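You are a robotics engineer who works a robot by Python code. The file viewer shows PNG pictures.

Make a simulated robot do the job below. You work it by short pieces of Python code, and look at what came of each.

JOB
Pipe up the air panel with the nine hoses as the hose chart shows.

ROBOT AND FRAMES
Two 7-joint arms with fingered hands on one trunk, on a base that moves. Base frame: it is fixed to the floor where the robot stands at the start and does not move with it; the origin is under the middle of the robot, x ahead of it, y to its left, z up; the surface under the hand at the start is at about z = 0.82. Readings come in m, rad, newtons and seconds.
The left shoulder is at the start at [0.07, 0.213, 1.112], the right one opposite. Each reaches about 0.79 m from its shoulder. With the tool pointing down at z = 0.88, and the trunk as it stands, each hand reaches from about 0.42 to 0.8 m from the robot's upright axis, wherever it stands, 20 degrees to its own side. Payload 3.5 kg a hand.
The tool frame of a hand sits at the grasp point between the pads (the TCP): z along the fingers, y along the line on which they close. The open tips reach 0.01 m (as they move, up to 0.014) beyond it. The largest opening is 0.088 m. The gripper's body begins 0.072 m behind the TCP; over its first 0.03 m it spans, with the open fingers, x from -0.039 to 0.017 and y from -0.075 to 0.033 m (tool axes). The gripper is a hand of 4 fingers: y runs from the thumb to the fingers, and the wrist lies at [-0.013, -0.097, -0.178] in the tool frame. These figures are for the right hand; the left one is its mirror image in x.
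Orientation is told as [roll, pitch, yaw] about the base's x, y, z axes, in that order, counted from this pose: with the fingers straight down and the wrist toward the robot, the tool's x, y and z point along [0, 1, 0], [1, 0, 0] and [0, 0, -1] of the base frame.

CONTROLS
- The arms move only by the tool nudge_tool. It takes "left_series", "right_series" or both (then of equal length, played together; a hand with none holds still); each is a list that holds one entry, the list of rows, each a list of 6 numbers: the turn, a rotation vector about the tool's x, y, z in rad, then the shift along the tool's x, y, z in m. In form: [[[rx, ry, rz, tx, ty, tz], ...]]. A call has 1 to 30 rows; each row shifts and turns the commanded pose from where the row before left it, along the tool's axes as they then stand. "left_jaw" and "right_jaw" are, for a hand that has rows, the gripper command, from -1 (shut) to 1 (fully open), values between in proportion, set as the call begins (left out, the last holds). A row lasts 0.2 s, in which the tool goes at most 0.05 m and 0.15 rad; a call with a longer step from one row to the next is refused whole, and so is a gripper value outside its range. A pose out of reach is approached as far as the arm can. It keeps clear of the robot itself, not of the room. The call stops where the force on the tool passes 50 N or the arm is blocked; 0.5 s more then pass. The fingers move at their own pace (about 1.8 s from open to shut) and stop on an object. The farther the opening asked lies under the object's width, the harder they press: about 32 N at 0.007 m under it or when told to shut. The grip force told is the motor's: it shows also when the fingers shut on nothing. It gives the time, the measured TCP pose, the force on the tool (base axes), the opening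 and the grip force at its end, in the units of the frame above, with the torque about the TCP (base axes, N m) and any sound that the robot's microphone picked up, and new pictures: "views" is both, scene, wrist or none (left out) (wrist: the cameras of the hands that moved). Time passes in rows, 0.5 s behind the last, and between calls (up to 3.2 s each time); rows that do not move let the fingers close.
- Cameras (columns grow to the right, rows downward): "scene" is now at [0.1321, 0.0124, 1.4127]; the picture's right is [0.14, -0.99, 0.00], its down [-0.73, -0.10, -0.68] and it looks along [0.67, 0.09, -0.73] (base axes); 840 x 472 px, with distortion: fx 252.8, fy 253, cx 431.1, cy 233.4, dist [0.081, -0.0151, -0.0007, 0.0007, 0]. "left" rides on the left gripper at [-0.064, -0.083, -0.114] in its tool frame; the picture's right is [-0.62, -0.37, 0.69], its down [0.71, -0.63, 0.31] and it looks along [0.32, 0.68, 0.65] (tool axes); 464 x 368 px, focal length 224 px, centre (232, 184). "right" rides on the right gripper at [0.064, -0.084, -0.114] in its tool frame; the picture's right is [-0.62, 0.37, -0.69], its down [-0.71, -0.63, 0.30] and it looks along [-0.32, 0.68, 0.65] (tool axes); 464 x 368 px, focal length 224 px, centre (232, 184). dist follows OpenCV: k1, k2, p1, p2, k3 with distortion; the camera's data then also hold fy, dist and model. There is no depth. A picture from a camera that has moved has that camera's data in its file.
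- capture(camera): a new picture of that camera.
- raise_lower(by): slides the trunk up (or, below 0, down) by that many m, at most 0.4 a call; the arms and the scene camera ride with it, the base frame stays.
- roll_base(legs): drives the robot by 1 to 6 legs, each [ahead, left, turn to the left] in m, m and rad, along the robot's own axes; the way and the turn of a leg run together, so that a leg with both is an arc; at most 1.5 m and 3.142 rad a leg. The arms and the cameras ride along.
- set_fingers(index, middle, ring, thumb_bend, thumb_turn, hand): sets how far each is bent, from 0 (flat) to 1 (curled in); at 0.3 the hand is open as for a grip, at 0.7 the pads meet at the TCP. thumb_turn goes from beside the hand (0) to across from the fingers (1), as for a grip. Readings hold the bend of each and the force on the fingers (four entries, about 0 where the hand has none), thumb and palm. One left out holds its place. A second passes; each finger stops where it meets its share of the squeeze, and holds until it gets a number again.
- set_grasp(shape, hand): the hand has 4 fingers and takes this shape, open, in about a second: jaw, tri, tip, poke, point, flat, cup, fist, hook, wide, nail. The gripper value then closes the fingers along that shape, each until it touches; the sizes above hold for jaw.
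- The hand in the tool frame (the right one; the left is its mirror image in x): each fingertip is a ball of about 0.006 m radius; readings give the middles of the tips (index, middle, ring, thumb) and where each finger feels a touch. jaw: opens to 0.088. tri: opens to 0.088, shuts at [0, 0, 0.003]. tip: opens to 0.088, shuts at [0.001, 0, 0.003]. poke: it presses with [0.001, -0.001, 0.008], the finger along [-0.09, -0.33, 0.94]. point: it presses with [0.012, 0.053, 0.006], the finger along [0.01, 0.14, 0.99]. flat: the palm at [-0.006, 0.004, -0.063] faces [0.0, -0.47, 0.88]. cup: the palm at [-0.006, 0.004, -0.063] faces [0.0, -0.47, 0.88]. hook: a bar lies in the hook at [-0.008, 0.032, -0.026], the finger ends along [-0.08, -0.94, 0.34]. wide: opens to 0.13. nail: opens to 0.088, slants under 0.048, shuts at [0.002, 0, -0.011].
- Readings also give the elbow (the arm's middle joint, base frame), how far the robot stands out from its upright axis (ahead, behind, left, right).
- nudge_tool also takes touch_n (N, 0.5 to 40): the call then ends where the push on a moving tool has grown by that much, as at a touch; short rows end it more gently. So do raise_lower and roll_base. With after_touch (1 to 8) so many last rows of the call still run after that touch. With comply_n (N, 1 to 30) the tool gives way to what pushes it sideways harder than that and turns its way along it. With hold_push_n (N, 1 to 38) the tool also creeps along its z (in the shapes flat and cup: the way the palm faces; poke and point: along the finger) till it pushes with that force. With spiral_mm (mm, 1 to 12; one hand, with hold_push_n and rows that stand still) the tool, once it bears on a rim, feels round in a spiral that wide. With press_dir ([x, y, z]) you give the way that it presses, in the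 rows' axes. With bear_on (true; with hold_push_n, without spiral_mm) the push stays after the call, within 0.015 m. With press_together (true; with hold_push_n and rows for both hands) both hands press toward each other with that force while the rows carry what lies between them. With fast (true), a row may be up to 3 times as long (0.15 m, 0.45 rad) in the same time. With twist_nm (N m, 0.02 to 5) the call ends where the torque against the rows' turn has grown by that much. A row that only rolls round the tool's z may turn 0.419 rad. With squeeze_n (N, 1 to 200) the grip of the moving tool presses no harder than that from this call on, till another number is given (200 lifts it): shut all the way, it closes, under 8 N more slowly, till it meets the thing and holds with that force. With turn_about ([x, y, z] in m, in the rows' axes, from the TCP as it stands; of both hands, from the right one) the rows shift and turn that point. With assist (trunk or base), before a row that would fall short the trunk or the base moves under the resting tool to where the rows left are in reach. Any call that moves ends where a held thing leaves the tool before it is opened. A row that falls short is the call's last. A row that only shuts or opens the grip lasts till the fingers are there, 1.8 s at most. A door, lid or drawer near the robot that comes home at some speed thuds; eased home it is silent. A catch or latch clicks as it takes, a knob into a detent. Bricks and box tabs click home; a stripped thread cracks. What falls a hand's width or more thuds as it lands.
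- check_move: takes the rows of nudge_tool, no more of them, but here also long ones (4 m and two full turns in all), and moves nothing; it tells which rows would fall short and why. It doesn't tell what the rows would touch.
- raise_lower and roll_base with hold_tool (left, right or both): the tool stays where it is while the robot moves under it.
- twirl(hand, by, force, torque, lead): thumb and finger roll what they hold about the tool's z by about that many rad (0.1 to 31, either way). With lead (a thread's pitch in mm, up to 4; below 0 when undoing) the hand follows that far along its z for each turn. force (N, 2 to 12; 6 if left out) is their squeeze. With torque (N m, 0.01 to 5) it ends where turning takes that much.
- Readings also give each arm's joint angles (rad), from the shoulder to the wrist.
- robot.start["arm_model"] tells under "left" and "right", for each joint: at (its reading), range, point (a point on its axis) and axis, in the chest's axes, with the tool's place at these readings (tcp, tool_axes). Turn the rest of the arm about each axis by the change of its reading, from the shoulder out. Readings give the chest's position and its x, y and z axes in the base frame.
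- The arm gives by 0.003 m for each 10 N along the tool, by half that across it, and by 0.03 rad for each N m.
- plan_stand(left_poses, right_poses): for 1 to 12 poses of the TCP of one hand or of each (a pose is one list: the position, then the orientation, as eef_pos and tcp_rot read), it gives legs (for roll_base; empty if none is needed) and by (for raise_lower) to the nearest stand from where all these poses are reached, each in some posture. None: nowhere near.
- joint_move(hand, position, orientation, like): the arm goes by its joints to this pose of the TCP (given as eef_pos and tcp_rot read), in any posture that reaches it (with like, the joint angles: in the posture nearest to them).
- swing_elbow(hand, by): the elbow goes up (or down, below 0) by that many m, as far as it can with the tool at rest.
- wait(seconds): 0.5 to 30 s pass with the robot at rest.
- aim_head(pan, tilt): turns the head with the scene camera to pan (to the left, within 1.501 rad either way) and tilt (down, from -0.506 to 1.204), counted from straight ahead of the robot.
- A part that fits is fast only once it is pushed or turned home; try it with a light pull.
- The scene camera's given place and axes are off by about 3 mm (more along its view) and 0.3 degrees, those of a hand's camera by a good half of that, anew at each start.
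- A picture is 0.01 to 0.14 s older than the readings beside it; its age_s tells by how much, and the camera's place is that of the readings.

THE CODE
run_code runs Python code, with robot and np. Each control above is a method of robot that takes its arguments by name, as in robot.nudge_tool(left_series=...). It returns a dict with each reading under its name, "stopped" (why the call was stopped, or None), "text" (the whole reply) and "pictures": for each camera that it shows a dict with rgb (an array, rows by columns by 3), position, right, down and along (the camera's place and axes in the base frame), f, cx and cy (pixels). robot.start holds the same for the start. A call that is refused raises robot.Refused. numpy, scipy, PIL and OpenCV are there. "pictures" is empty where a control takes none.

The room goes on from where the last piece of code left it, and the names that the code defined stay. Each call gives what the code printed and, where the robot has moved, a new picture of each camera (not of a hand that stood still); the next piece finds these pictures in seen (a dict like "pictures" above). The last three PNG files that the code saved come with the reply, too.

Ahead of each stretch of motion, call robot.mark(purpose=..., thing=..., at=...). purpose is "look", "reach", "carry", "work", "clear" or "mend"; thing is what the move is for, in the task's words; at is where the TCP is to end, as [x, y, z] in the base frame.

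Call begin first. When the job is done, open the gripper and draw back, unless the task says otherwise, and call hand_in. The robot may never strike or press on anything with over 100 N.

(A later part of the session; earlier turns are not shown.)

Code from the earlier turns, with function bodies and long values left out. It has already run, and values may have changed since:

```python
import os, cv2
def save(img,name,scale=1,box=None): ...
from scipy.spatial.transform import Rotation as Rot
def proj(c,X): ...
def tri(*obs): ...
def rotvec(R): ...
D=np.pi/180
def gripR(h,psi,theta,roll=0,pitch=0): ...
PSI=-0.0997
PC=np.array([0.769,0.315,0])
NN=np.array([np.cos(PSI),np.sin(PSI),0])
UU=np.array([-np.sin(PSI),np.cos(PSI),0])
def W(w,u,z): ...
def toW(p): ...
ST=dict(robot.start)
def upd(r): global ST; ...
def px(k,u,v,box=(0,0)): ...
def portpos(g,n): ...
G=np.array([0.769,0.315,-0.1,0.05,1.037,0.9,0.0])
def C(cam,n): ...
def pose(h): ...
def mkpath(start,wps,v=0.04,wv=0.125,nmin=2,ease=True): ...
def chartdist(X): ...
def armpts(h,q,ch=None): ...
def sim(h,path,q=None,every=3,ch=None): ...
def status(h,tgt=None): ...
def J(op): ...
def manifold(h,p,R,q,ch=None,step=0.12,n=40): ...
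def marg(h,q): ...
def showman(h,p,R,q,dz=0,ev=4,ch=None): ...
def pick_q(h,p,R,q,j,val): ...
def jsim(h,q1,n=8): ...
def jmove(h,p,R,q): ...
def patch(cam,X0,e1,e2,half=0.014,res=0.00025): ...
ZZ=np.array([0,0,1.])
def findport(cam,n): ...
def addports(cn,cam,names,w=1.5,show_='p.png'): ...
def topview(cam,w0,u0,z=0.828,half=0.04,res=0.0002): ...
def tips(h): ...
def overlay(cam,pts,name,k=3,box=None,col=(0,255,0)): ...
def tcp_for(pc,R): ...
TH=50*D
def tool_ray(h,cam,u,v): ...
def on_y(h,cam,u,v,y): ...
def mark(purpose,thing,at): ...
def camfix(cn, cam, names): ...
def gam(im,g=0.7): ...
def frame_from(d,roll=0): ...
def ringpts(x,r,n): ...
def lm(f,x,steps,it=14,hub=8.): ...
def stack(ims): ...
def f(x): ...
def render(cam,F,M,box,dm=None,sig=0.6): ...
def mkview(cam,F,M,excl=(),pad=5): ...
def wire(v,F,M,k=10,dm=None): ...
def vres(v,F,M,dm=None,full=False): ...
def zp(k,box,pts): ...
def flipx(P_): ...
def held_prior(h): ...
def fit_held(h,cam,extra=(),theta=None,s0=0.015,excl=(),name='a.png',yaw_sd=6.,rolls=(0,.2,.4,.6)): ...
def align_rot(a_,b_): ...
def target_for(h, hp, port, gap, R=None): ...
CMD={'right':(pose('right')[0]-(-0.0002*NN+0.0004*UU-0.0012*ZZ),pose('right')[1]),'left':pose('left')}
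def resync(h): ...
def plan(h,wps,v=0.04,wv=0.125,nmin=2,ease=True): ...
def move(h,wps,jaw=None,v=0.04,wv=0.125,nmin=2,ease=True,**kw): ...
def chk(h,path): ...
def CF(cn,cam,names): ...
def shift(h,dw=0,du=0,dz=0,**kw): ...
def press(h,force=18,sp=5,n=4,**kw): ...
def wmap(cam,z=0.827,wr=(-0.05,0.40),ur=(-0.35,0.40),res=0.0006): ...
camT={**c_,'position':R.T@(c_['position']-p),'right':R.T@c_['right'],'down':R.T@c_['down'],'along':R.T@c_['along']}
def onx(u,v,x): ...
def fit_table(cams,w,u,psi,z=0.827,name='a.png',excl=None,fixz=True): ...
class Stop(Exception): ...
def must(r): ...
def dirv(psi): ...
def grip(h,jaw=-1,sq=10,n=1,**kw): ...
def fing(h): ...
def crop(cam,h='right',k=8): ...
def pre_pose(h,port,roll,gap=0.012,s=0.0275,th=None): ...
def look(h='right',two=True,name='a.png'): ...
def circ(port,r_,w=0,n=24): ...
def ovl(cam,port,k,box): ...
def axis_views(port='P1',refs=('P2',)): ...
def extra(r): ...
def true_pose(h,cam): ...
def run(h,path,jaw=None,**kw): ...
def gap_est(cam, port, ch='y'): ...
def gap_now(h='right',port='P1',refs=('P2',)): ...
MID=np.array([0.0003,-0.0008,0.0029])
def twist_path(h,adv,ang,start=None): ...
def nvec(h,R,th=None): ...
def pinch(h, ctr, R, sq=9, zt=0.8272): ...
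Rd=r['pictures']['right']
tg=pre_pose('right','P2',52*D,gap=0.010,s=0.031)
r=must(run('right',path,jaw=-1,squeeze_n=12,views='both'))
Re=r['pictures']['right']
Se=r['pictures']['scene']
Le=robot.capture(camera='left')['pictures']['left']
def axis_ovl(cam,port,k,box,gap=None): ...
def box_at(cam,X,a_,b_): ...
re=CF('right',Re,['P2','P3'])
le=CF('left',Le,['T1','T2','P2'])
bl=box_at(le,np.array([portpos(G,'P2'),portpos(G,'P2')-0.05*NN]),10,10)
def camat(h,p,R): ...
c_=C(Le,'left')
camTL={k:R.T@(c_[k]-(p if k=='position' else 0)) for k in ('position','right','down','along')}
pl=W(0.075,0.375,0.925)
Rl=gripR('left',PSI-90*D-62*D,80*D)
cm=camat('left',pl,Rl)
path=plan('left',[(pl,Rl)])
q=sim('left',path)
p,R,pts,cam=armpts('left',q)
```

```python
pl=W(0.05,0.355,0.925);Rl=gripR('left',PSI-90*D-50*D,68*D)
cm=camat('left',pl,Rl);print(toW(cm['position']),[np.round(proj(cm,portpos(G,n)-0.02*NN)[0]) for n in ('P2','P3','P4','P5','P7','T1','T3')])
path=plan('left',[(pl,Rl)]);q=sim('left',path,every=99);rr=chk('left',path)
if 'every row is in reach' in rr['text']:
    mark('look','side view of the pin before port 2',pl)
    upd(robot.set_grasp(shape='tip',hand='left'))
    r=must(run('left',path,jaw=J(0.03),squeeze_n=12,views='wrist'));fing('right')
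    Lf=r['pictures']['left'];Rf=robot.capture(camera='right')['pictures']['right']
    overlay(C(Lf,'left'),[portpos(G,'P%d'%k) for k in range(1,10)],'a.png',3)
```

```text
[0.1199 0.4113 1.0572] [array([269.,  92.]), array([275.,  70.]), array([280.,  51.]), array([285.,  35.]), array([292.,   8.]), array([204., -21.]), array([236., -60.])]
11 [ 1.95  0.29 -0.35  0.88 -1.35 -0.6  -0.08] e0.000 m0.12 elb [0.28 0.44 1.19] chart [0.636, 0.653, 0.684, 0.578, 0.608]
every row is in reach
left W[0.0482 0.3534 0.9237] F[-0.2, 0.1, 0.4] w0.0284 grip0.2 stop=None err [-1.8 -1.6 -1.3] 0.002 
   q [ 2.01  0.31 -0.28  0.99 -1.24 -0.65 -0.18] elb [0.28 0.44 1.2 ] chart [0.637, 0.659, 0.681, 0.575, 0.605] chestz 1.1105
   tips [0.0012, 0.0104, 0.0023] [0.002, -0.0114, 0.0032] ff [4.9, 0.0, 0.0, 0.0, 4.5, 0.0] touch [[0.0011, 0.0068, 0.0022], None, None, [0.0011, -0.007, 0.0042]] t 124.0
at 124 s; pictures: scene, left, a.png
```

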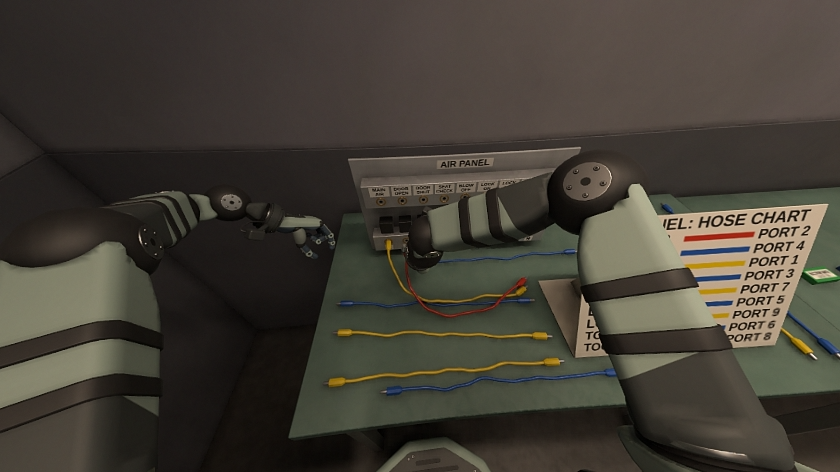

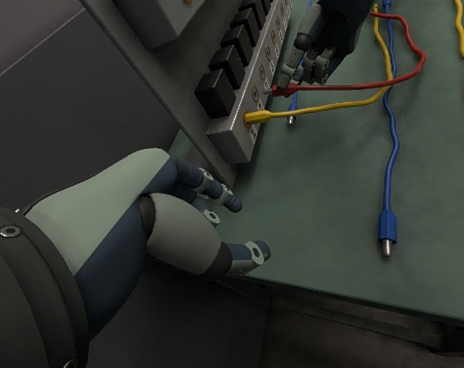

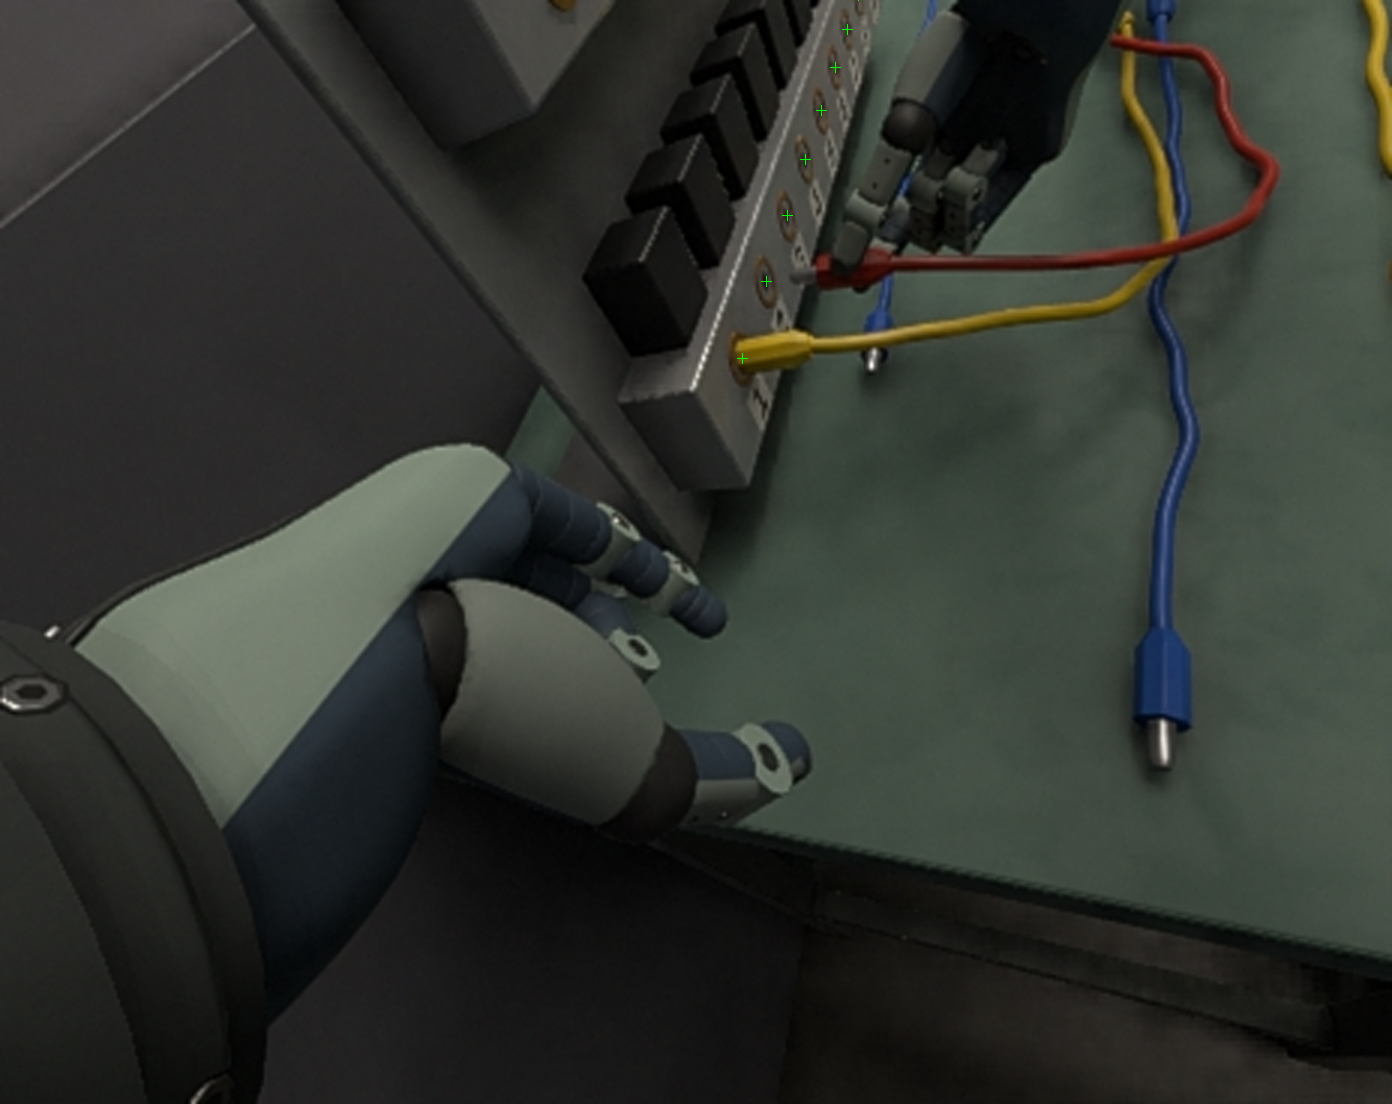

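```python
def two_view(h,port,refs,orefs=None,name='a.png',k2=14):
    o='left' if h=='right' else 'right'
    a_=CF(h,robot.capture(camera=h)['pictures'][h],refs);b1=(150,188,256,252) if h=='right' else (208,188,314,252);ims=[axis_ovl(a_,port,11,b1)];out=dict(own=a_,b1=b1,h=h,port=port)
    if orefs is not None:
        b_=CF(o,robot.capture(camera=o)['pictures'][o],orefs);b2=box_at(b_,np.array([portpos(G,port),portpos(G,port)-0.06*NN]),14,14);ims.append(axis_ovl(b_,port,k2,b2));out.update(oth=b_,b2=b2,k2=k2)
    save(stack(ims),name);return out
tv=two_view('right','P2',['P2','P3'],['P2','P3','P4'],k2=16)
```

```text
camfix right [-0.7  0.2 -0.  -0.1 -0.8 -0.5] [ 0.05 -0.   -0.11  0.02]
camfix left [ 0.4  0.  -0.2  0.8  0.9 -0. ] [ 0.13  0.11 -0.01  0.09 -0.07 -0.23]
at 124 s; pictures: a.png
```

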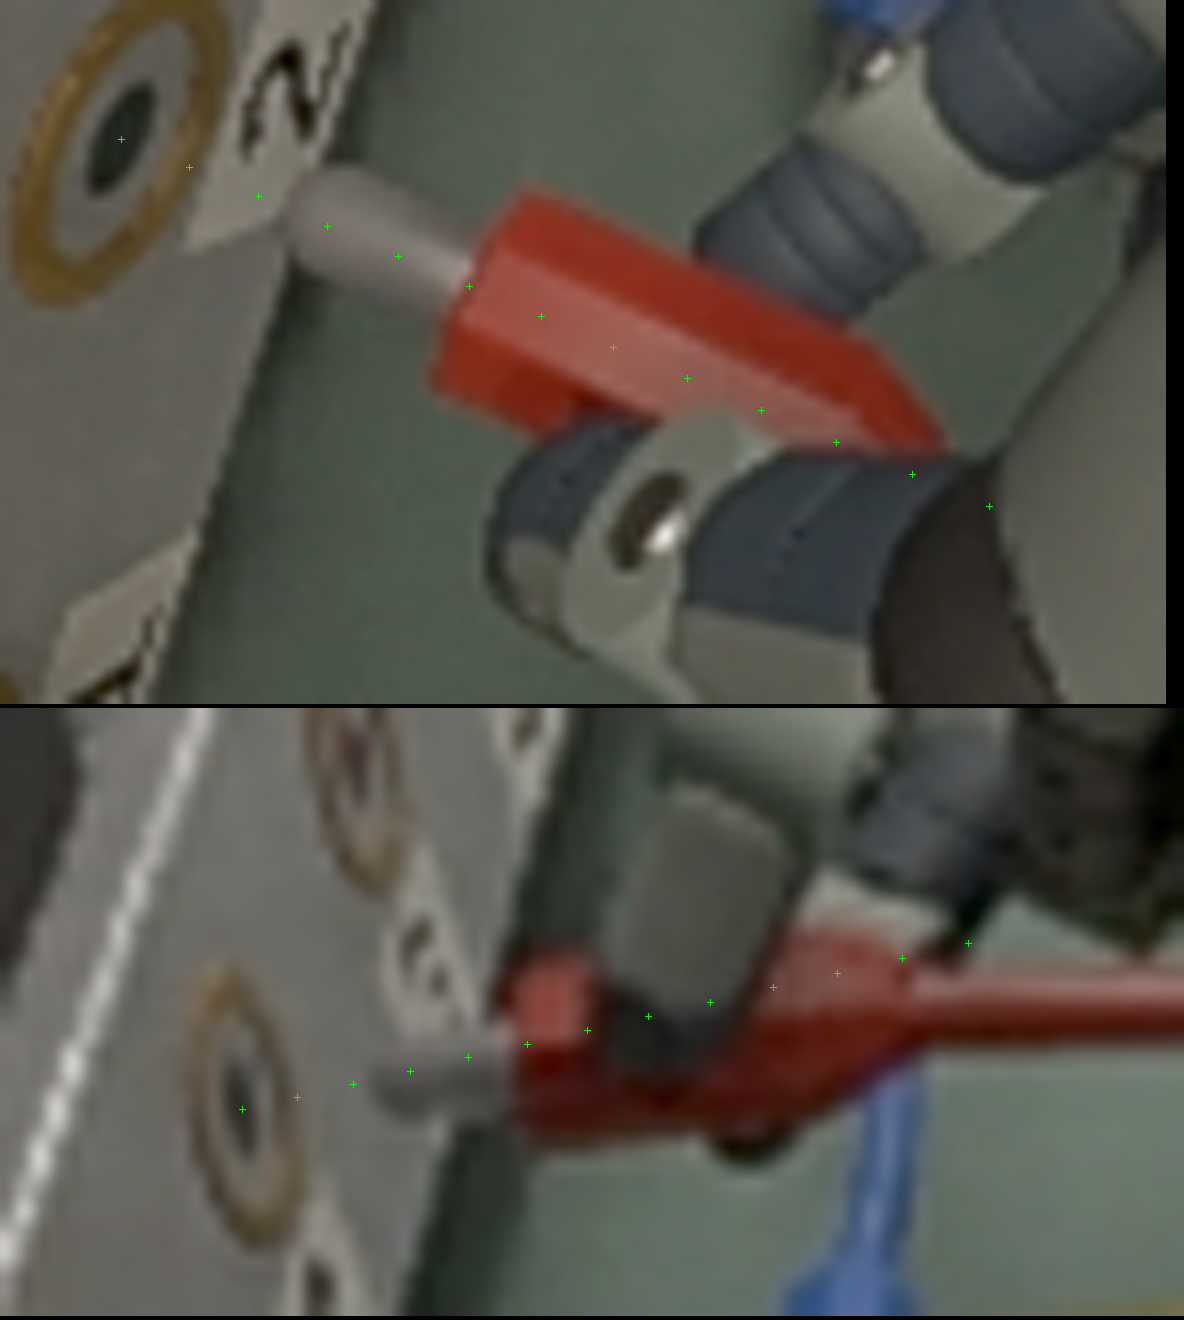

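```python
def plug_from(tv,own_tip,oth_tip,own_rear,oth_rear):
    P_=[]
    for a_,b_ in ((own_tip,oth_tip),(own_rear,oth_rear)):
        X,e=tri((tv['own'],*px(11,*a_,tv['b1'][:2])),(tv['oth'],*px(tv['k2'],b_[0],b_[1]-708,tv['b2'][:2])));P_.append(X);print(toW(X),e)
    p,R=true_pose(tv['h'],tv['own']);d_=P_[0]-P_[1];d_/=np.linalg.norm(d_)
    print('dir',toW(PC+d_),'tip tool',R.T@(P_[0]-p),'d tool',R.T@d_,'mid W',toW(p+R@held_prior(tv['h'])))
    return dict(T=R.T@(P_[0]-p),d=R.T@d_,p=p,R=R)
def nose_path(h,hp,port,maxrot=4.5*D,depth=0.005):
    Rn=hp['R'];rv=rotvec(align_rot(Rn@hp['d'],NN));ax=np.cross(ZZ,NN);pit=rv@ax   # + = nose down
    if pit>maxrot: rv=rv-ax*(pit-maxrot)
    Rt=Rot.from_rotvec(rv).as_matrix()@Rn;pc,Rc=CMD[h];pm,Rm=pose(h)
    off=(pm-hp['p'])+0.5*(pc-pm);Rcmd=Rot.from_rotvec(rv).as_matrix()@Rc
    at=lambda g:(portpos(G,port)-g*NN-Rt@hp['T']+off,Rcmd)
    g0=(portpos(G,port)-(hp['p']+Rn@hp['T']))@NN;g1=min(0.004,g0-0.002)
    path=mkpath(CMD[h],[at(g1)],v=0.006,wv=0.05,ease=False)
    path+=[at(g) for g in np.arange(g1-0.002,-depth-0.0005,-0.002)]
    return path
hp=plug_from(tv,(287,203),(366,1076),(935,470),(912,1005))
path=nose_path('right',hp,'P2');print(len(path))
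mark('work','push red hose into port 2',path[-1][0]+0.01*NN)
r=run('right',path,jaw=-1,squeeze_n=14,touch_n=4);fing('right');extra(r)
tv=two_view('right','P2',['P3','P4'],['P3','P4'],k2=16)
```

```text
[0.0116 0.1497 0.8886] [0.0004, 0.0004]
[0.0555 0.1506 0.8846] [0.0004, 0.0004]
dir [-0.9958 -0.0202  0.0888] tip tool [0.0246 0.0005 0.0196] d tool [ 0.8084 -0.0558  0.586 ] mid W [0.04   0.1517 0.8882]
6
right W[0.0295 0.1498 0.8908] F[-0.7, 0.2, -0.5] w0.0130 grip6.1 stop=None err [ 1.7  0.9 -0.2] 0.004 
   q [ 2.06  0.04  0.87  1.6   0.76 -0.    2.08] elb [ 0.27 -0.07  1.23] chart [0.223, 0.221, 0.297, 0.304, 0.32] chestz 1.1105
   tips [0.0006, 0.0102, 0.0023] [0.0017, -0.0111, 0.0021] ff [5.2, 0.0, 0.0, 0.0, 5.2, 0.0] touch [[0.0011, 0.0068, 0.0019], None, None, [0.0026, -0.0072, 0.0024]] t 125.5
   extra: []
camfix right [-0.2 -0.4 -0.1  0.5 -0.3  0.3] [-0.08 -0.05  0.06  0.02]
camfix left [ 0.6  0.  -0.1 -0.   1.6  0.7] [ 0.24  0.   -0.13  0.  ]
at 126 s; pictures: scene, right, a.png
```

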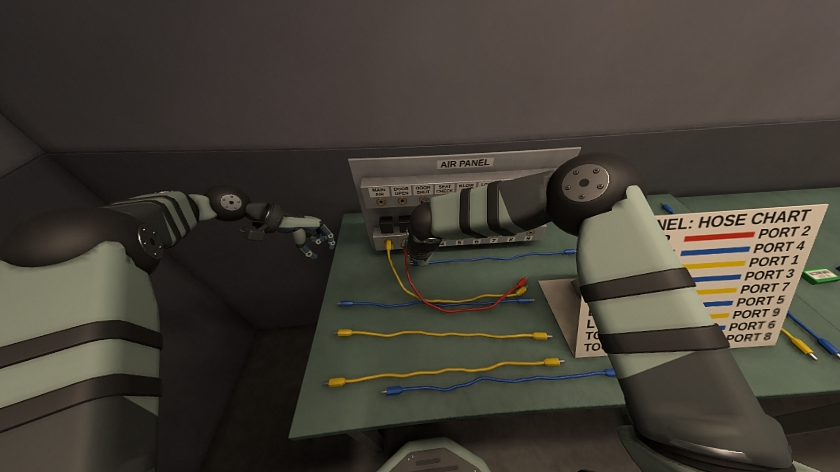

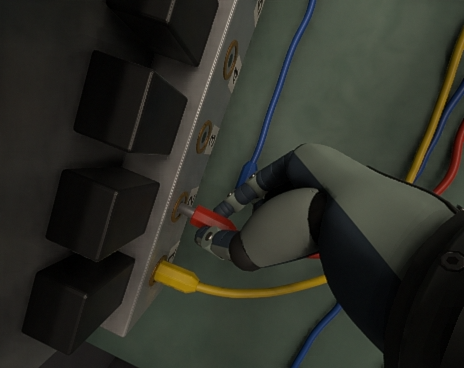

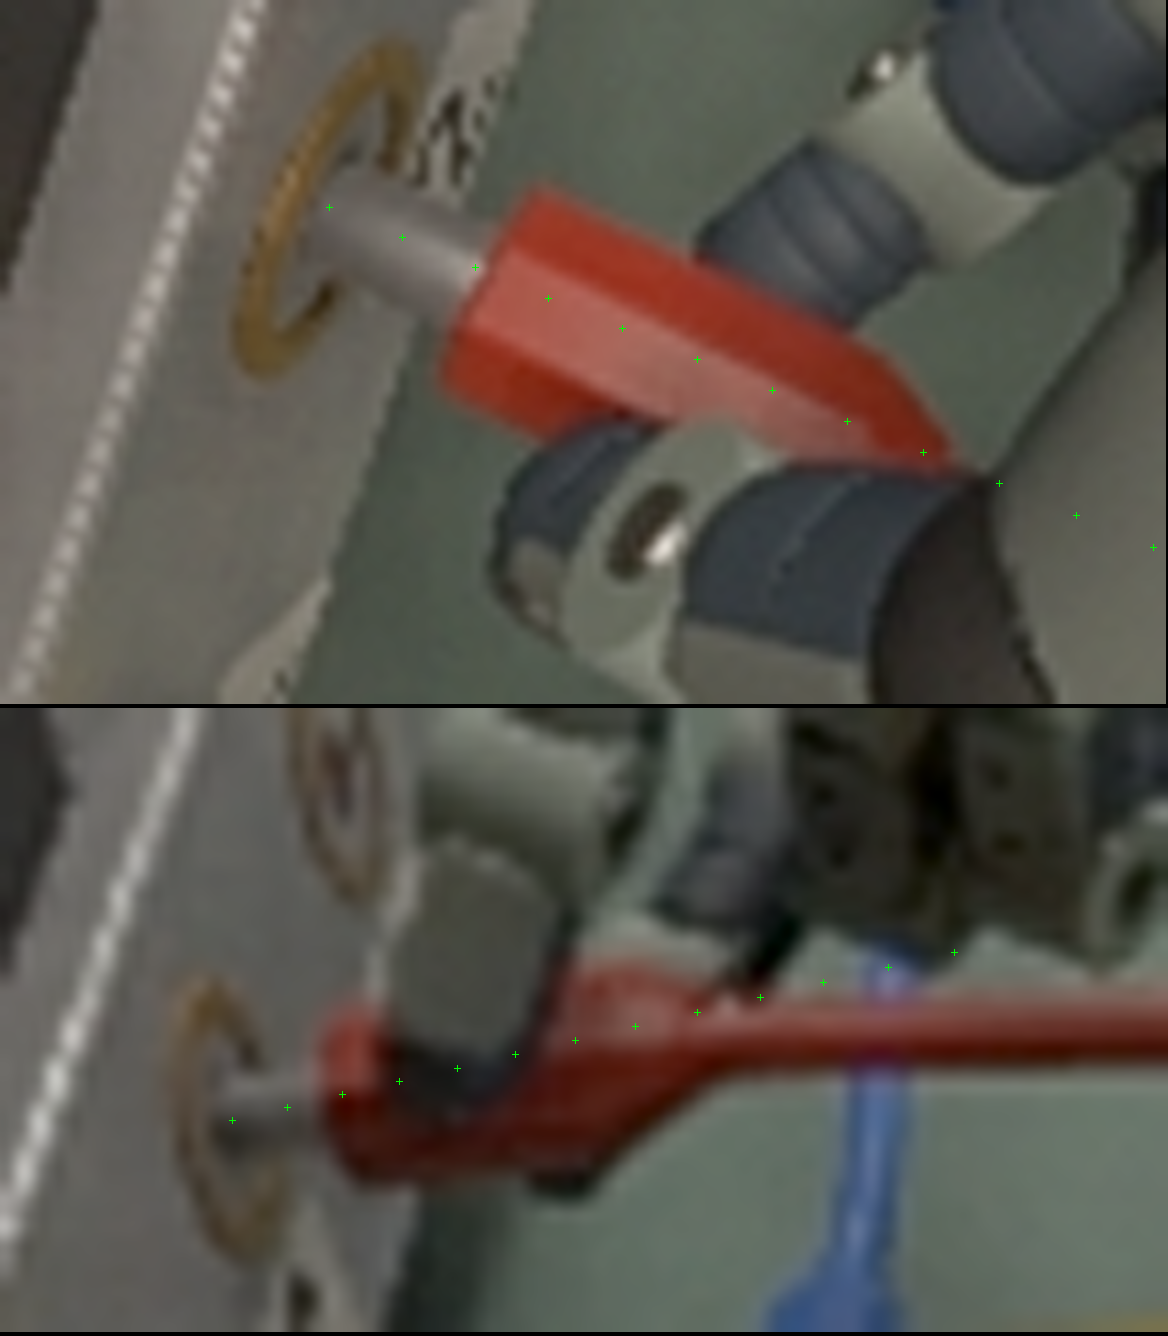

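```python
def seat(h,rem,du=0,dz=0,over=0.009,amp=10,sq=14):
    tot=rem+over;adv=list(np.arange(0.0028,tot,0.0028))+[tot]*2;n=len(adv)
    pat=[.6,1.1,.5,-.3,-1,-.4,.4,1.1,.5,-.3,-1,-.4,.4,1.1];sg=1 if h=='right' else -1;ang=[sg*amp*x for x in pat[:n]]
    path=twist_path(h,adv,ang);path=[(p+(du*UU+dz*ZZ)*min(1,(i+1)/2),R) for i,(p,R) in enumerate(path)]
    r=run(h,path,jaw=-1,squeeze_n=sq,views='wrist');fing(h);extra(r);print('F w,u,z',toW(PC+np.array(ST[h+'_contact_force'])));return r
r=seat('right',0.0105,du=-0.0008,dz=0.0008)
tv=two_view('right','P2',['P3','P4'],['P3','P4'],k2=16)
```

```text
right W[0.0154 0.1476 0.8893] F[-15.2, -0.2, 1.1] w0.0102 grip14.5 stop=None err [ 6.7 -0.6 -2. ] 0.010 
   q [1.99 0.18 0.88 1.59 0.59 0.02 2.01] elb [ 0.26 -0.11  1.21] chart [0.188, 0.181, 0.25, 0.273, 0.302] chestz 1.1102
   tips [0.0038, 0.0092, 0.0033] [-0.0024, -0.0106, 0.0026] ff [13.9, 0.1, 0.0, 0.0, 14.6, 0.1] touch [[0.0035, 0.0058, 0.0031], None, None, [-0.0023, -0.007, 0.0016]] t 127.6
   extra: []
F w,u,z [15.0923 -1.8177  1.1   ]
camfix right [-0.6 -0.6 -0.1  0.7 -0.6 -0. ] [-0.04 -0.06 -0.    0.01]
camfix left [ 0.2 -1.8  0.8 -4.3 -1.6  0.7] [ 0.51 -4.04 -0.52  3.98]
at 128 s; pictures: scene, right, a.png
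```

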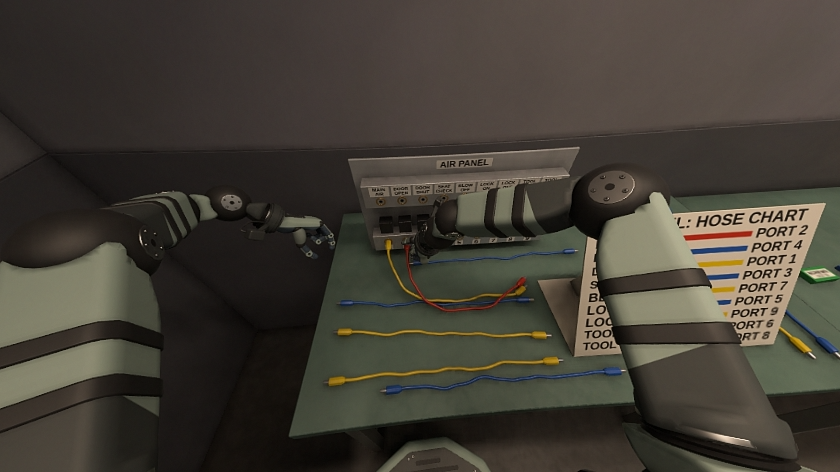

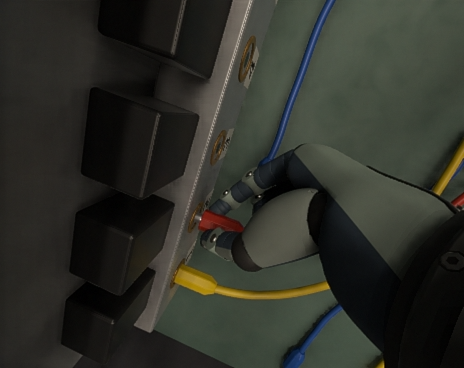

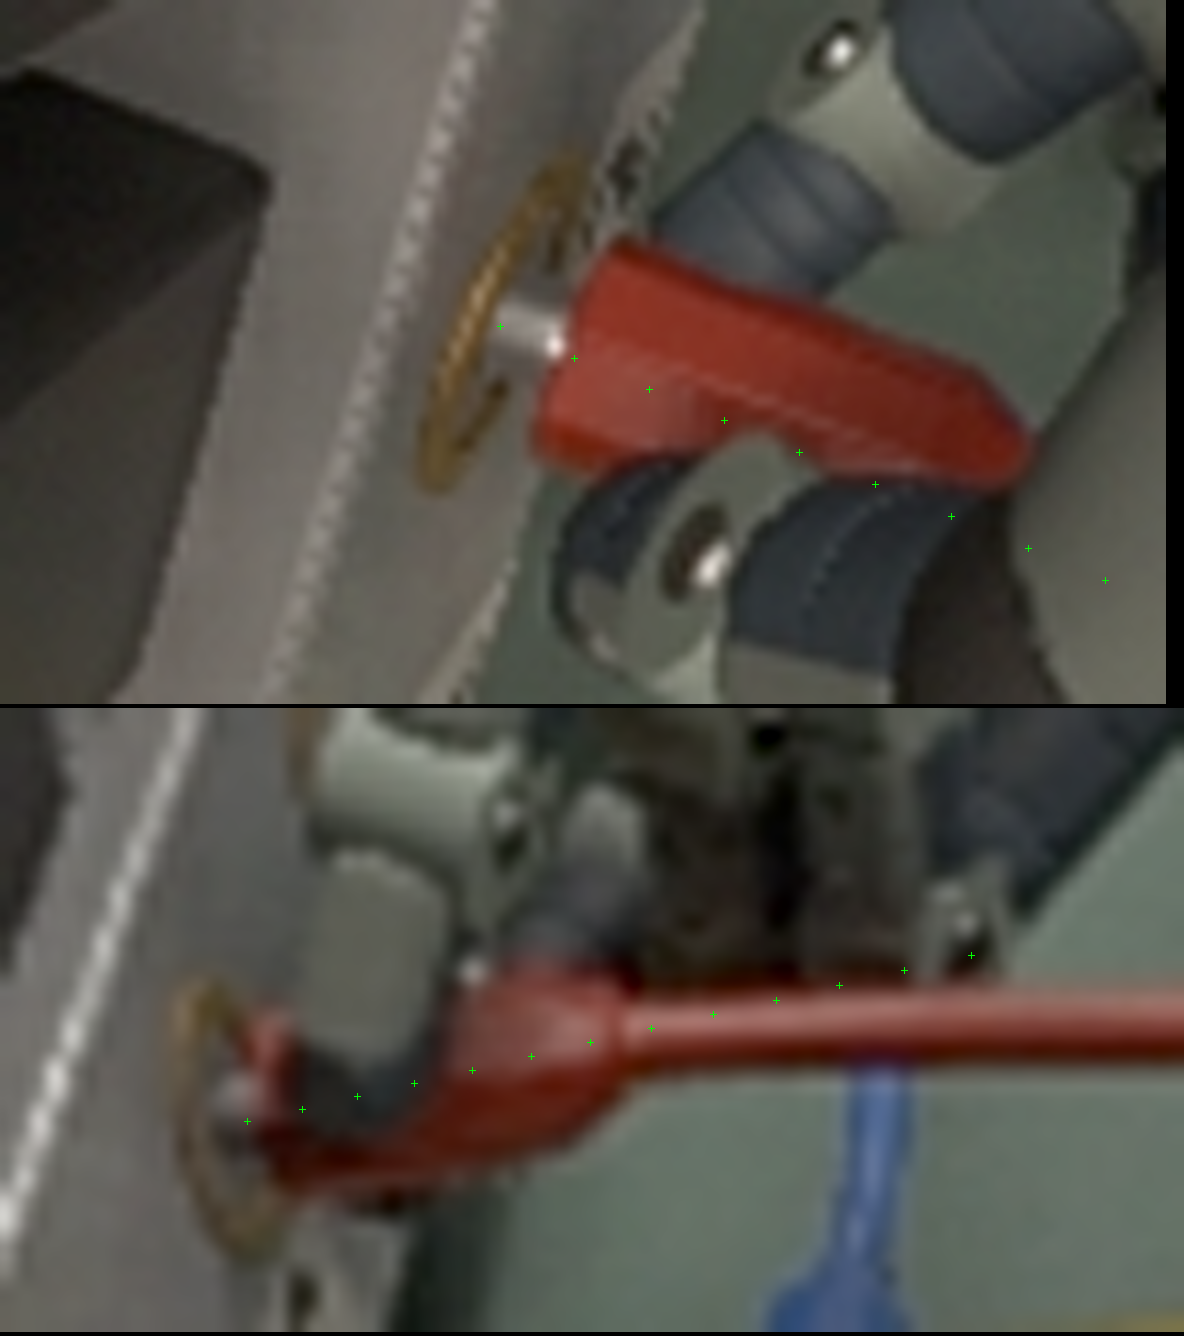

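```python
path=twist_path('right',[0,0,0,0.001,0.001,0.001],[-5,-12,-19,-12,-6,-11])
path=[(p+(0.003*UU+0.0028*ZZ)*min(1,(i+1)/3),R) for i,(p,R) in enumerate(path)]
r=run('right',path,views='wrist');fing('right');extra(r);print('F w,u,z',toW(PC+np.array(ST['right_contact_force'])))
tv=two_view('right','P2',['P3','P4'],[],k2=16)
```

```text
right W[0.0125 0.1511 0.8925] F[-9.6, -1.6, -2.3] w0.0102 grip14.1 stop=None err [ 4.7 -0.2 -2. ] 0.013 
   q [ 2.04  0.02  0.86  1.49  0.75 -0.07  2.03] elb [ 0.26 -0.07  1.23] chart [0.221, 0.219, 0.297, 0.306, 0.327] chestz 1.1092
   >> heard: snap
   tips [0.0036, 0.0112, 0.0041] [0.0024, -0.0091, 0.0027] ff [15.1, 0.0, 0.0, 0.1, 11.7, 0.1] touch [[0.0038, 0.0087, 0.0031], None, None, [0.0028, -0.0052, 0.0014]] t 129.3
   extra: ['heard: snap']
F w,u,z [ 9.375  -2.6133 -2.3   ]
camfix right [  0.6   0.3 -10.9   6.1   1.7   2.2] [-1.4   2.61  1.4  -2.48]
at 129 s; pictures: scene, right, a.png
```

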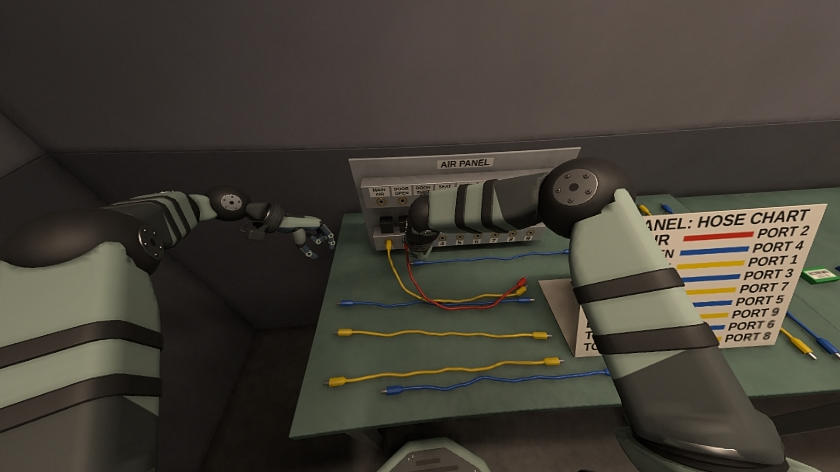

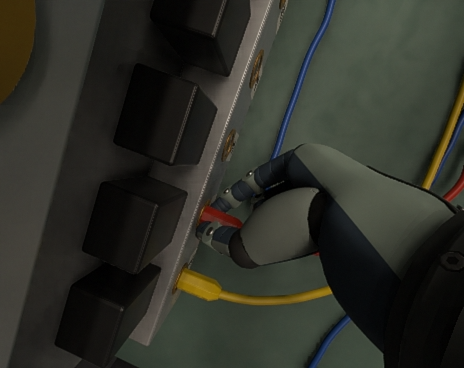

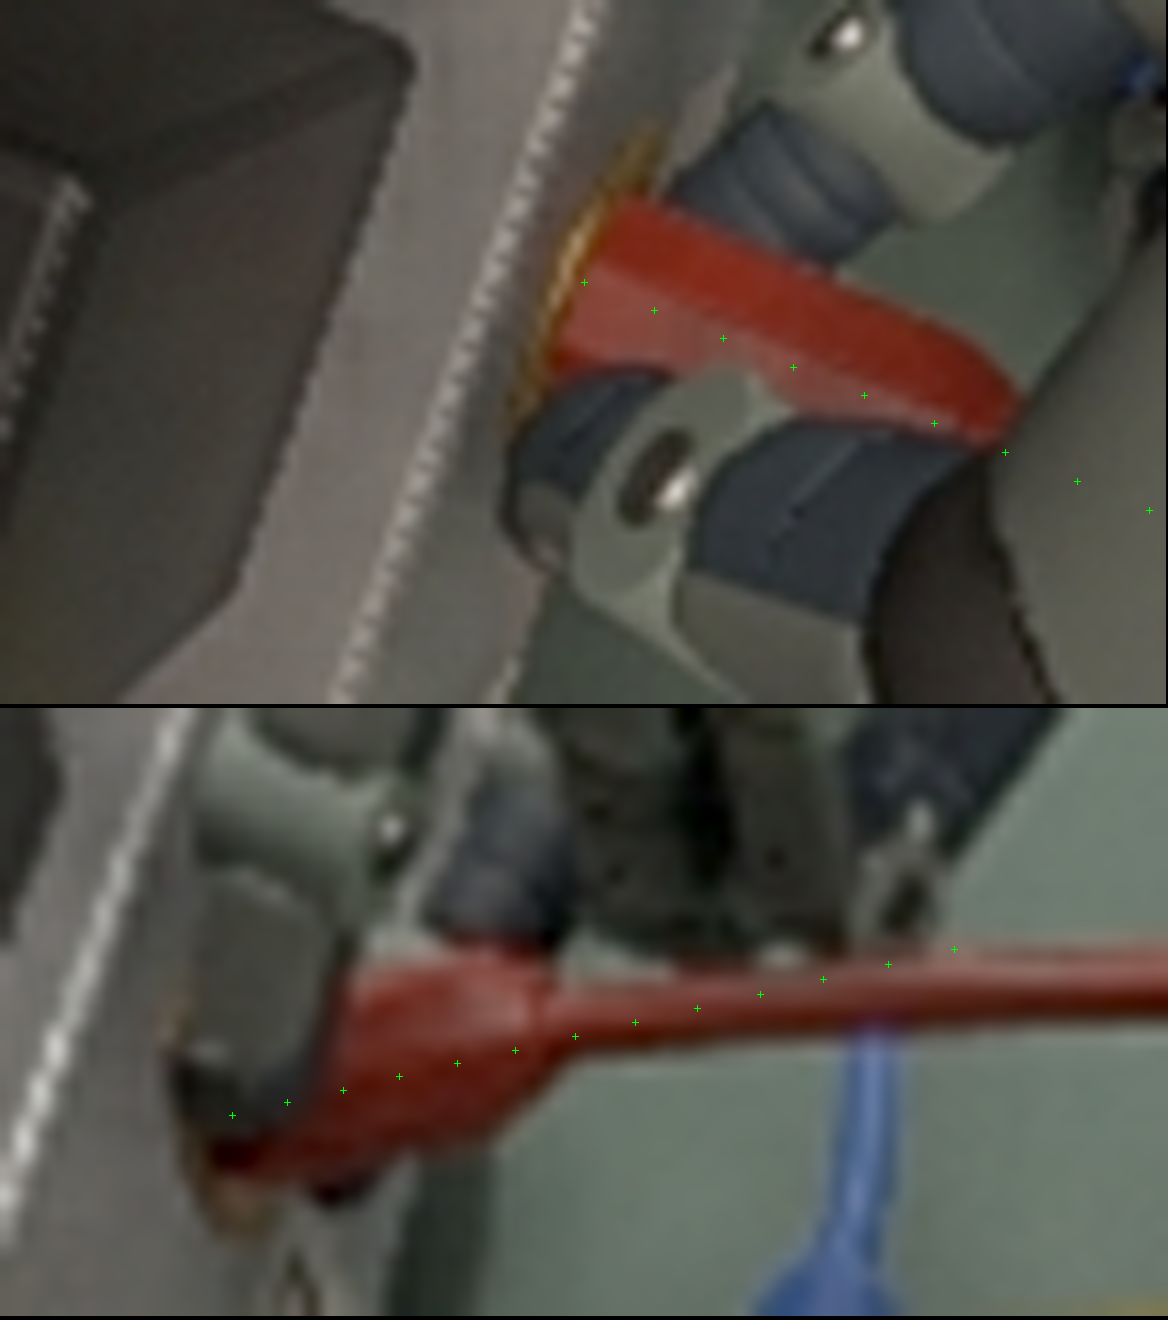

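```python
def release_path(h,back=0.007):
    p0,R0_=CMD[h];nv=nvec(h,R0_);pm=pose(h)[0];lat=(pm-p0)-((pm-p0)@NN)*NN
    b_=max(back,(p0-pm)@NN+0.003);p0=p0+lat
    return [(p0-b_*NN,R0_),(p0-(b_+.004)*NN,R0_),(p0-(b_+.007)*NN+0.003*nv,R0_),(p0-(b_+.011)*NN+0.014*nv,R0_),(p0-(b_+.018)*NN+0.03*nv+0.004*ZZ,R0_)]
rel=release_path('right');Rg=gripR('right',PSI+90*D,TH)
pg=tcp_for(W(0.0545,0.119,0.8275),Rg)
wpsB=[(W(0.07,0.095,0.905),gripR('right',PSI+40*D,TH,27*D)),(W(0.07,0.10,0.875),gripR('right',PSI+78*D,TH,6*D)),(pg+0.021*ZZ-0.004*NN-0.004*UU,Rg)]
path=mkpath(rel[-1],wpsB);q=sim('right',rel+path,every=3);sim('right',[(pg,Rg)],q)
for p,R in path[::2]: print(np.round(toW(p),3),'cam',np.round(toW(p+R@np.array([.064,-.084,-.114])),3),'idx',np.round(toW(p+R@np.array([0.0,.036,.003])),3),'thumb',np.round(toW(p+R@np.array([0.0,-.036,.003])),3),'pip',np.round(toW(p+R@np.array([0,.046,-.028])),3))
```

```text
2 [ 2.05  0.04  0.87  1.55  0.75 -0.04  2.05] e0.000 m0.44 elb [ 0.27 -0.07  1.23] chart [0.222, 0.22, 0.296, 0.304, 0.322]
5 [ 2.14  0.13  0.86  1.69  0.76 -0.02  2.  ] e0.000 m0.53 elb [ 0.28 -0.1   1.25] chart [0.23, 0.221, 0.273, 0.276, 0.295]
8 [2.21 0.17 0.77 1.86 0.68 0.1  1.7 ] e0.000 m0.57 elb [ 0.29 -0.11  1.27] chart [0.243, 0.22, 0.249, 0.25, 0.289]
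11 [2.25 0.18 0.69 1.93 0.59 0.2  1.35] e0.000 m0.58 elb [ 0.29 -0.12  1.28] chart [0.25, 0.216, 0.234, 0.235, 0.295]
14 [2.23 0.23 0.6  1.96 0.38 0.35 0.91] e0.000 m0.55 elb [ 0.29 -0.13  1.27] chart [0.237, 0.188, 0.203, 0.214, 0.296]
17 [2.16 0.27 0.49 1.94 0.09 0.41 0.4 ] e0.000 m0.58 elb [ 0.28 -0.15  1.25] chart [0.214, 0.152, 0.165, 0.195, 0.292]
20 [ 2.03  0.27  0.43  1.8  -0.18  0.35  0.04] e0.000 m0.67 elb [ 0.27 -0.15  1.21] chart [0.176, 0.12, 0.142, 0.193, 0.293]
0 [ 1.96  0.25  0.43  1.74 -0.2   0.37  0.02] e0.000 m0.65 elb [ 0.26 -0.14  1.19] chart [0.161, 0.117, 0.148, 0.202, 0.3]
[0.036 0.123 0.915] cam [0.048 0.077 1.063] idx [0.035 0.102 0.886] thumb [0.035 0.148 0.941] pip [0.052 0.076 0.894]
[0.053 0.109 0.913] cam [0.067 0.078 1.065] idx [0.044 0.086 0.887] thumb [0.058 0.137 0.936] pip [0.057 0.058 0.898]
[0.065 0.099 0.91 ] cam [0.085 0.083 1.063] idx [0.05  0.075 0.887] thumb [0.077 0.127 0.929] pip [0.058 0.047 0.9  ]
[0.07  0.095 0.905] cam [0.099 0.091 1.058] idx [0.049 0.072 0.887] thumb [0.089 0.122 0.92 ] pip [0.052 0.044 0.903]
[0.07  0.095 0.899] cam [0.114 0.094 1.048] idx [0.043 0.077 0.884] thumb [0.096 0.118 0.91 ] pip [0.042 0.05  0.903]
[0.07  0.097 0.89 ] cam [0.129 0.094 1.034] idx [0.038 0.084 0.879] thumb [0.101 0.114 0.896] pip [0.033 0.059 0.899]
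[0.07  0.1   0.877] cam [0.142 0.091 1.014] idx [0.035 0.093 0.87 ] thumb [0.105 0.11  0.879] pip [0.027 0.071 0.893]
[0.061 0.11  0.856] cam [0.143 0.089 0.986] idx [0.025 0.111 0.853] thumb [0.097 0.113 0.854] pip [0.015 0.09  0.876]
at 129 s; pictures: none, as the robot has not moved
```

```python
mark('clear','red hose in port 2',rel[-1][0])
r=must(run('right',rel,jaw=J(0.03)));resync('right')
mark('reach','blue hose for port 3',pg)
r=must(move('right',wpsB,jaw=J(0.06),views='wrist'));fing('right');print(toW(tips('right'))[[0,3]])
rg=CF('right',r['pictures']['right'],['P3','P4']);p,R=true_pose('right',rg);print('true idx',toW(p+R@np.array(ST['right_fingertips'][0])))
save(topview(rg,0.0335,0.123,.827),'b.png',1.5)
```

```text
right W[0.0323 0.1264 0.9159] F[0.5, 0.4, -0.8] w0.0313 grip0.0 stop=None err [ 0.8 -1.1  1. ] 0.007 
   q [ 2.12  0.12  0.88  1.66  0.77 -0.03  2.06] elb [ 0.28 -0.1   1.25] chart [0.228, 0.222, 0.278, 0.281, 0.296] chestz 1.1102
right W[0.0589 0.1134 0.8486] F[-0.3, 0.3, -0.9] w0.0584 grip0.0 stop=None err [ 1.   0.3 -2.2] 0.003 
   q [ 2.03  0.26  0.42  1.81 -0.2   0.36  0.04] elb [ 0.27 -0.15  1.22] chart [0.178, 0.12, 0.142, 0.192, 0.292] chestz 1.1102
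   tips [0.0002, 0.0364, 0.0033] [-0.0005, -0.0376, 0.0028] ff [0.0, 0.1, 0.0, 0.1, 0.0, 0.1] touch [[0.0038, 0.0087, 0.0031], None, None, [0.0028, -0.0052, 0.0014]] t 134.6
[[0.0225 0.1157 0.8462]
 [0.0965 0.1147 0.8461]]
camfix right [-0.7  1.8  5.9  2.1 -8.  20.4] [ 2.51 -3.57 -2.41  3.5 ]
true idx [0.0202 0.1183 0.8408]
at 135 s; pictures: scene, right, b.png
```

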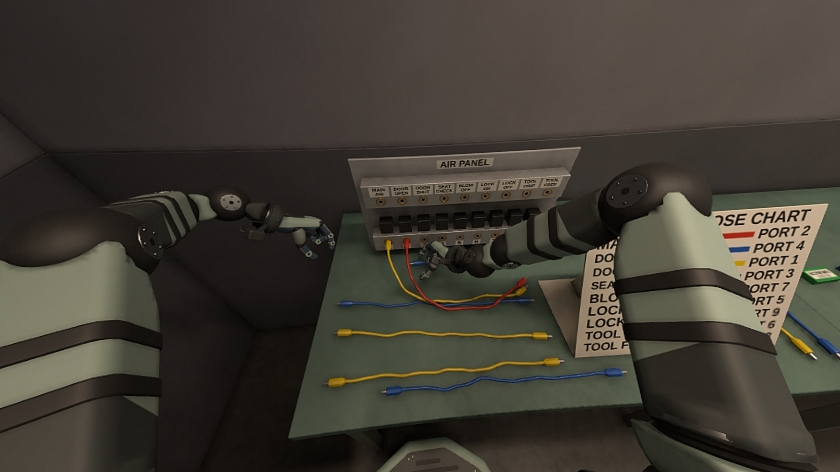

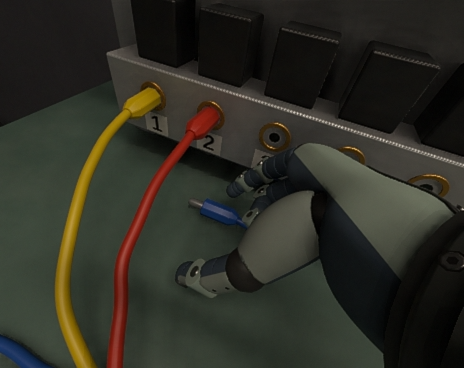

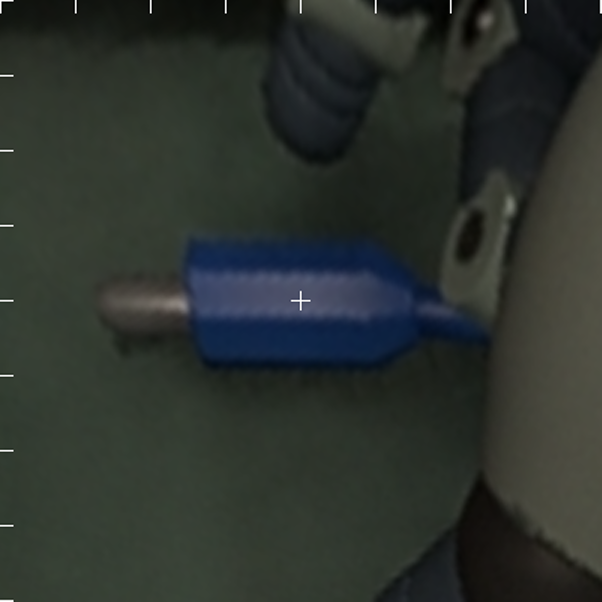

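```python
def port_ok(cam,n):
    uv,off,im=findport(cam,n);Hh,Ww=cam['rgb'].shape[:2]
    if not(4<uv[0]<Ww-4 and 4<uv[1]<Hh-4): return False
    t=np.arange(-.014,.014+1e-9,.00025);A_,B_=np.meshgrid(t,t);rr=np.hypot(A_-off[0],B_-off[1]);an=np.arctan2(B_-off[1],A_-off[0]);im=im.astype(float)
    g=im.mean(2);ann=(rr>.0052)&(rr<.0068);ring=(rr>.009)&(rr<.011)
    br=[(im[...,0]-im[...,2])[ring&(np.abs(((an-a_+np.pi)%(2*np.pi))-np.pi)<.4)].mean()/g[ann].mean() for a_ in np.arange(8)*np.pi/4]
    return np.linalg.norm(off)<0.0065 and g[rr<.0025].mean()<0.72*np.median(g[ann]) and np.sort(br)[0]>0.12 and np.std(g[ann])<0.3*np.mean(g[ann])
ALLP=['%s%d'%(r_,k) for r_ in 'TP' for k in range(1,10)];USED={'P1','P2'}
def CF(cn,cam,names=None):
    cc=C(cam,cn)
    cand=[n for n in (ALLP if names is None else names) if n not in USED and (portpos(G,n)-cc['position'])@cc['along']>0.03 and -((portpos(G,n)-cc['position'])@-NN)/np.linalg.norm(portpos(G,n)-cc['position'])>0.2]
    ok=[n for n in cand if port_ok(cc,n)];print('  refs',ok,end=' ')
    c_=camfix(cn,cam,ok) if ok else cc
    if not ok: print()
    c_['raw']=cam;return c_
rg=CF('right',r['pictures']['right'])
r=pinch('right',W(0.0535,0.1185,0.827),Rg,sq=12);save(crop(r['pictures']['right'],k=11),'a.png')
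```

```text
code76:7: RuntimeWarning: Mean of empty slice.
  br=[(im[...,0]-im[...,2])[ring&(np.abs(((an-a_+np.pi)%(2*np.pi))-np.pi)<.4)].mean()/g[ann].mean() for a_ in np.arange(8)*np.pi/4]
numpy/_core/_methods.py:144: RuntimeWarning: invalid value encountered in scalar divide
  ret = ret.dtype.type(ret / rcount)
  refs ['P3'] camfix right [-0.5  0.6  0.2 -0.9 -0.7  0. ] [-0.04  0.06]
right W[0.0506 0.1173 0.8302] F[0.2, -0.9, 0.3] w0.0584 grip0.1 stop=None err [-1.7  1.  -0. ] 0.010 
   q [ 1.97  0.24  0.41  1.74 -0.22  0.37  0.02] elb [ 0.26 -0.14  1.2 ] chart [0.162, 0.117, 0.147, 0.201, 0.299] chestz 1.1102
   mid [0.0514 0.1194 0.8282] want [0.0535 0.1185 0.8272]
right W[0.0505 0.1174 0.8303] F[-0.2, 0.0, -0.3] w0.0104 grip5.3 stop=None 
   q [ 1.97  0.24  0.41  1.74 -0.22  0.37  0.02] elb [ 0.26 -0.14  1.2 ] chart [0.163, 0.117, 0.147, 0.201, 0.299] chestz 1.1102
   tips [0.001, 0.0066, 0.0026] [-0.0004, -0.0151, 0.0022] ff [4.9, 0.0, 0.0, 0.0, 5.4, 0.1] touch [[0.0009, 0.004, 0.0027], None, None, [0.0002, -0.0108, 0.0026]] t 139.4
at 139 s; pictures: scene, right, a.png
```

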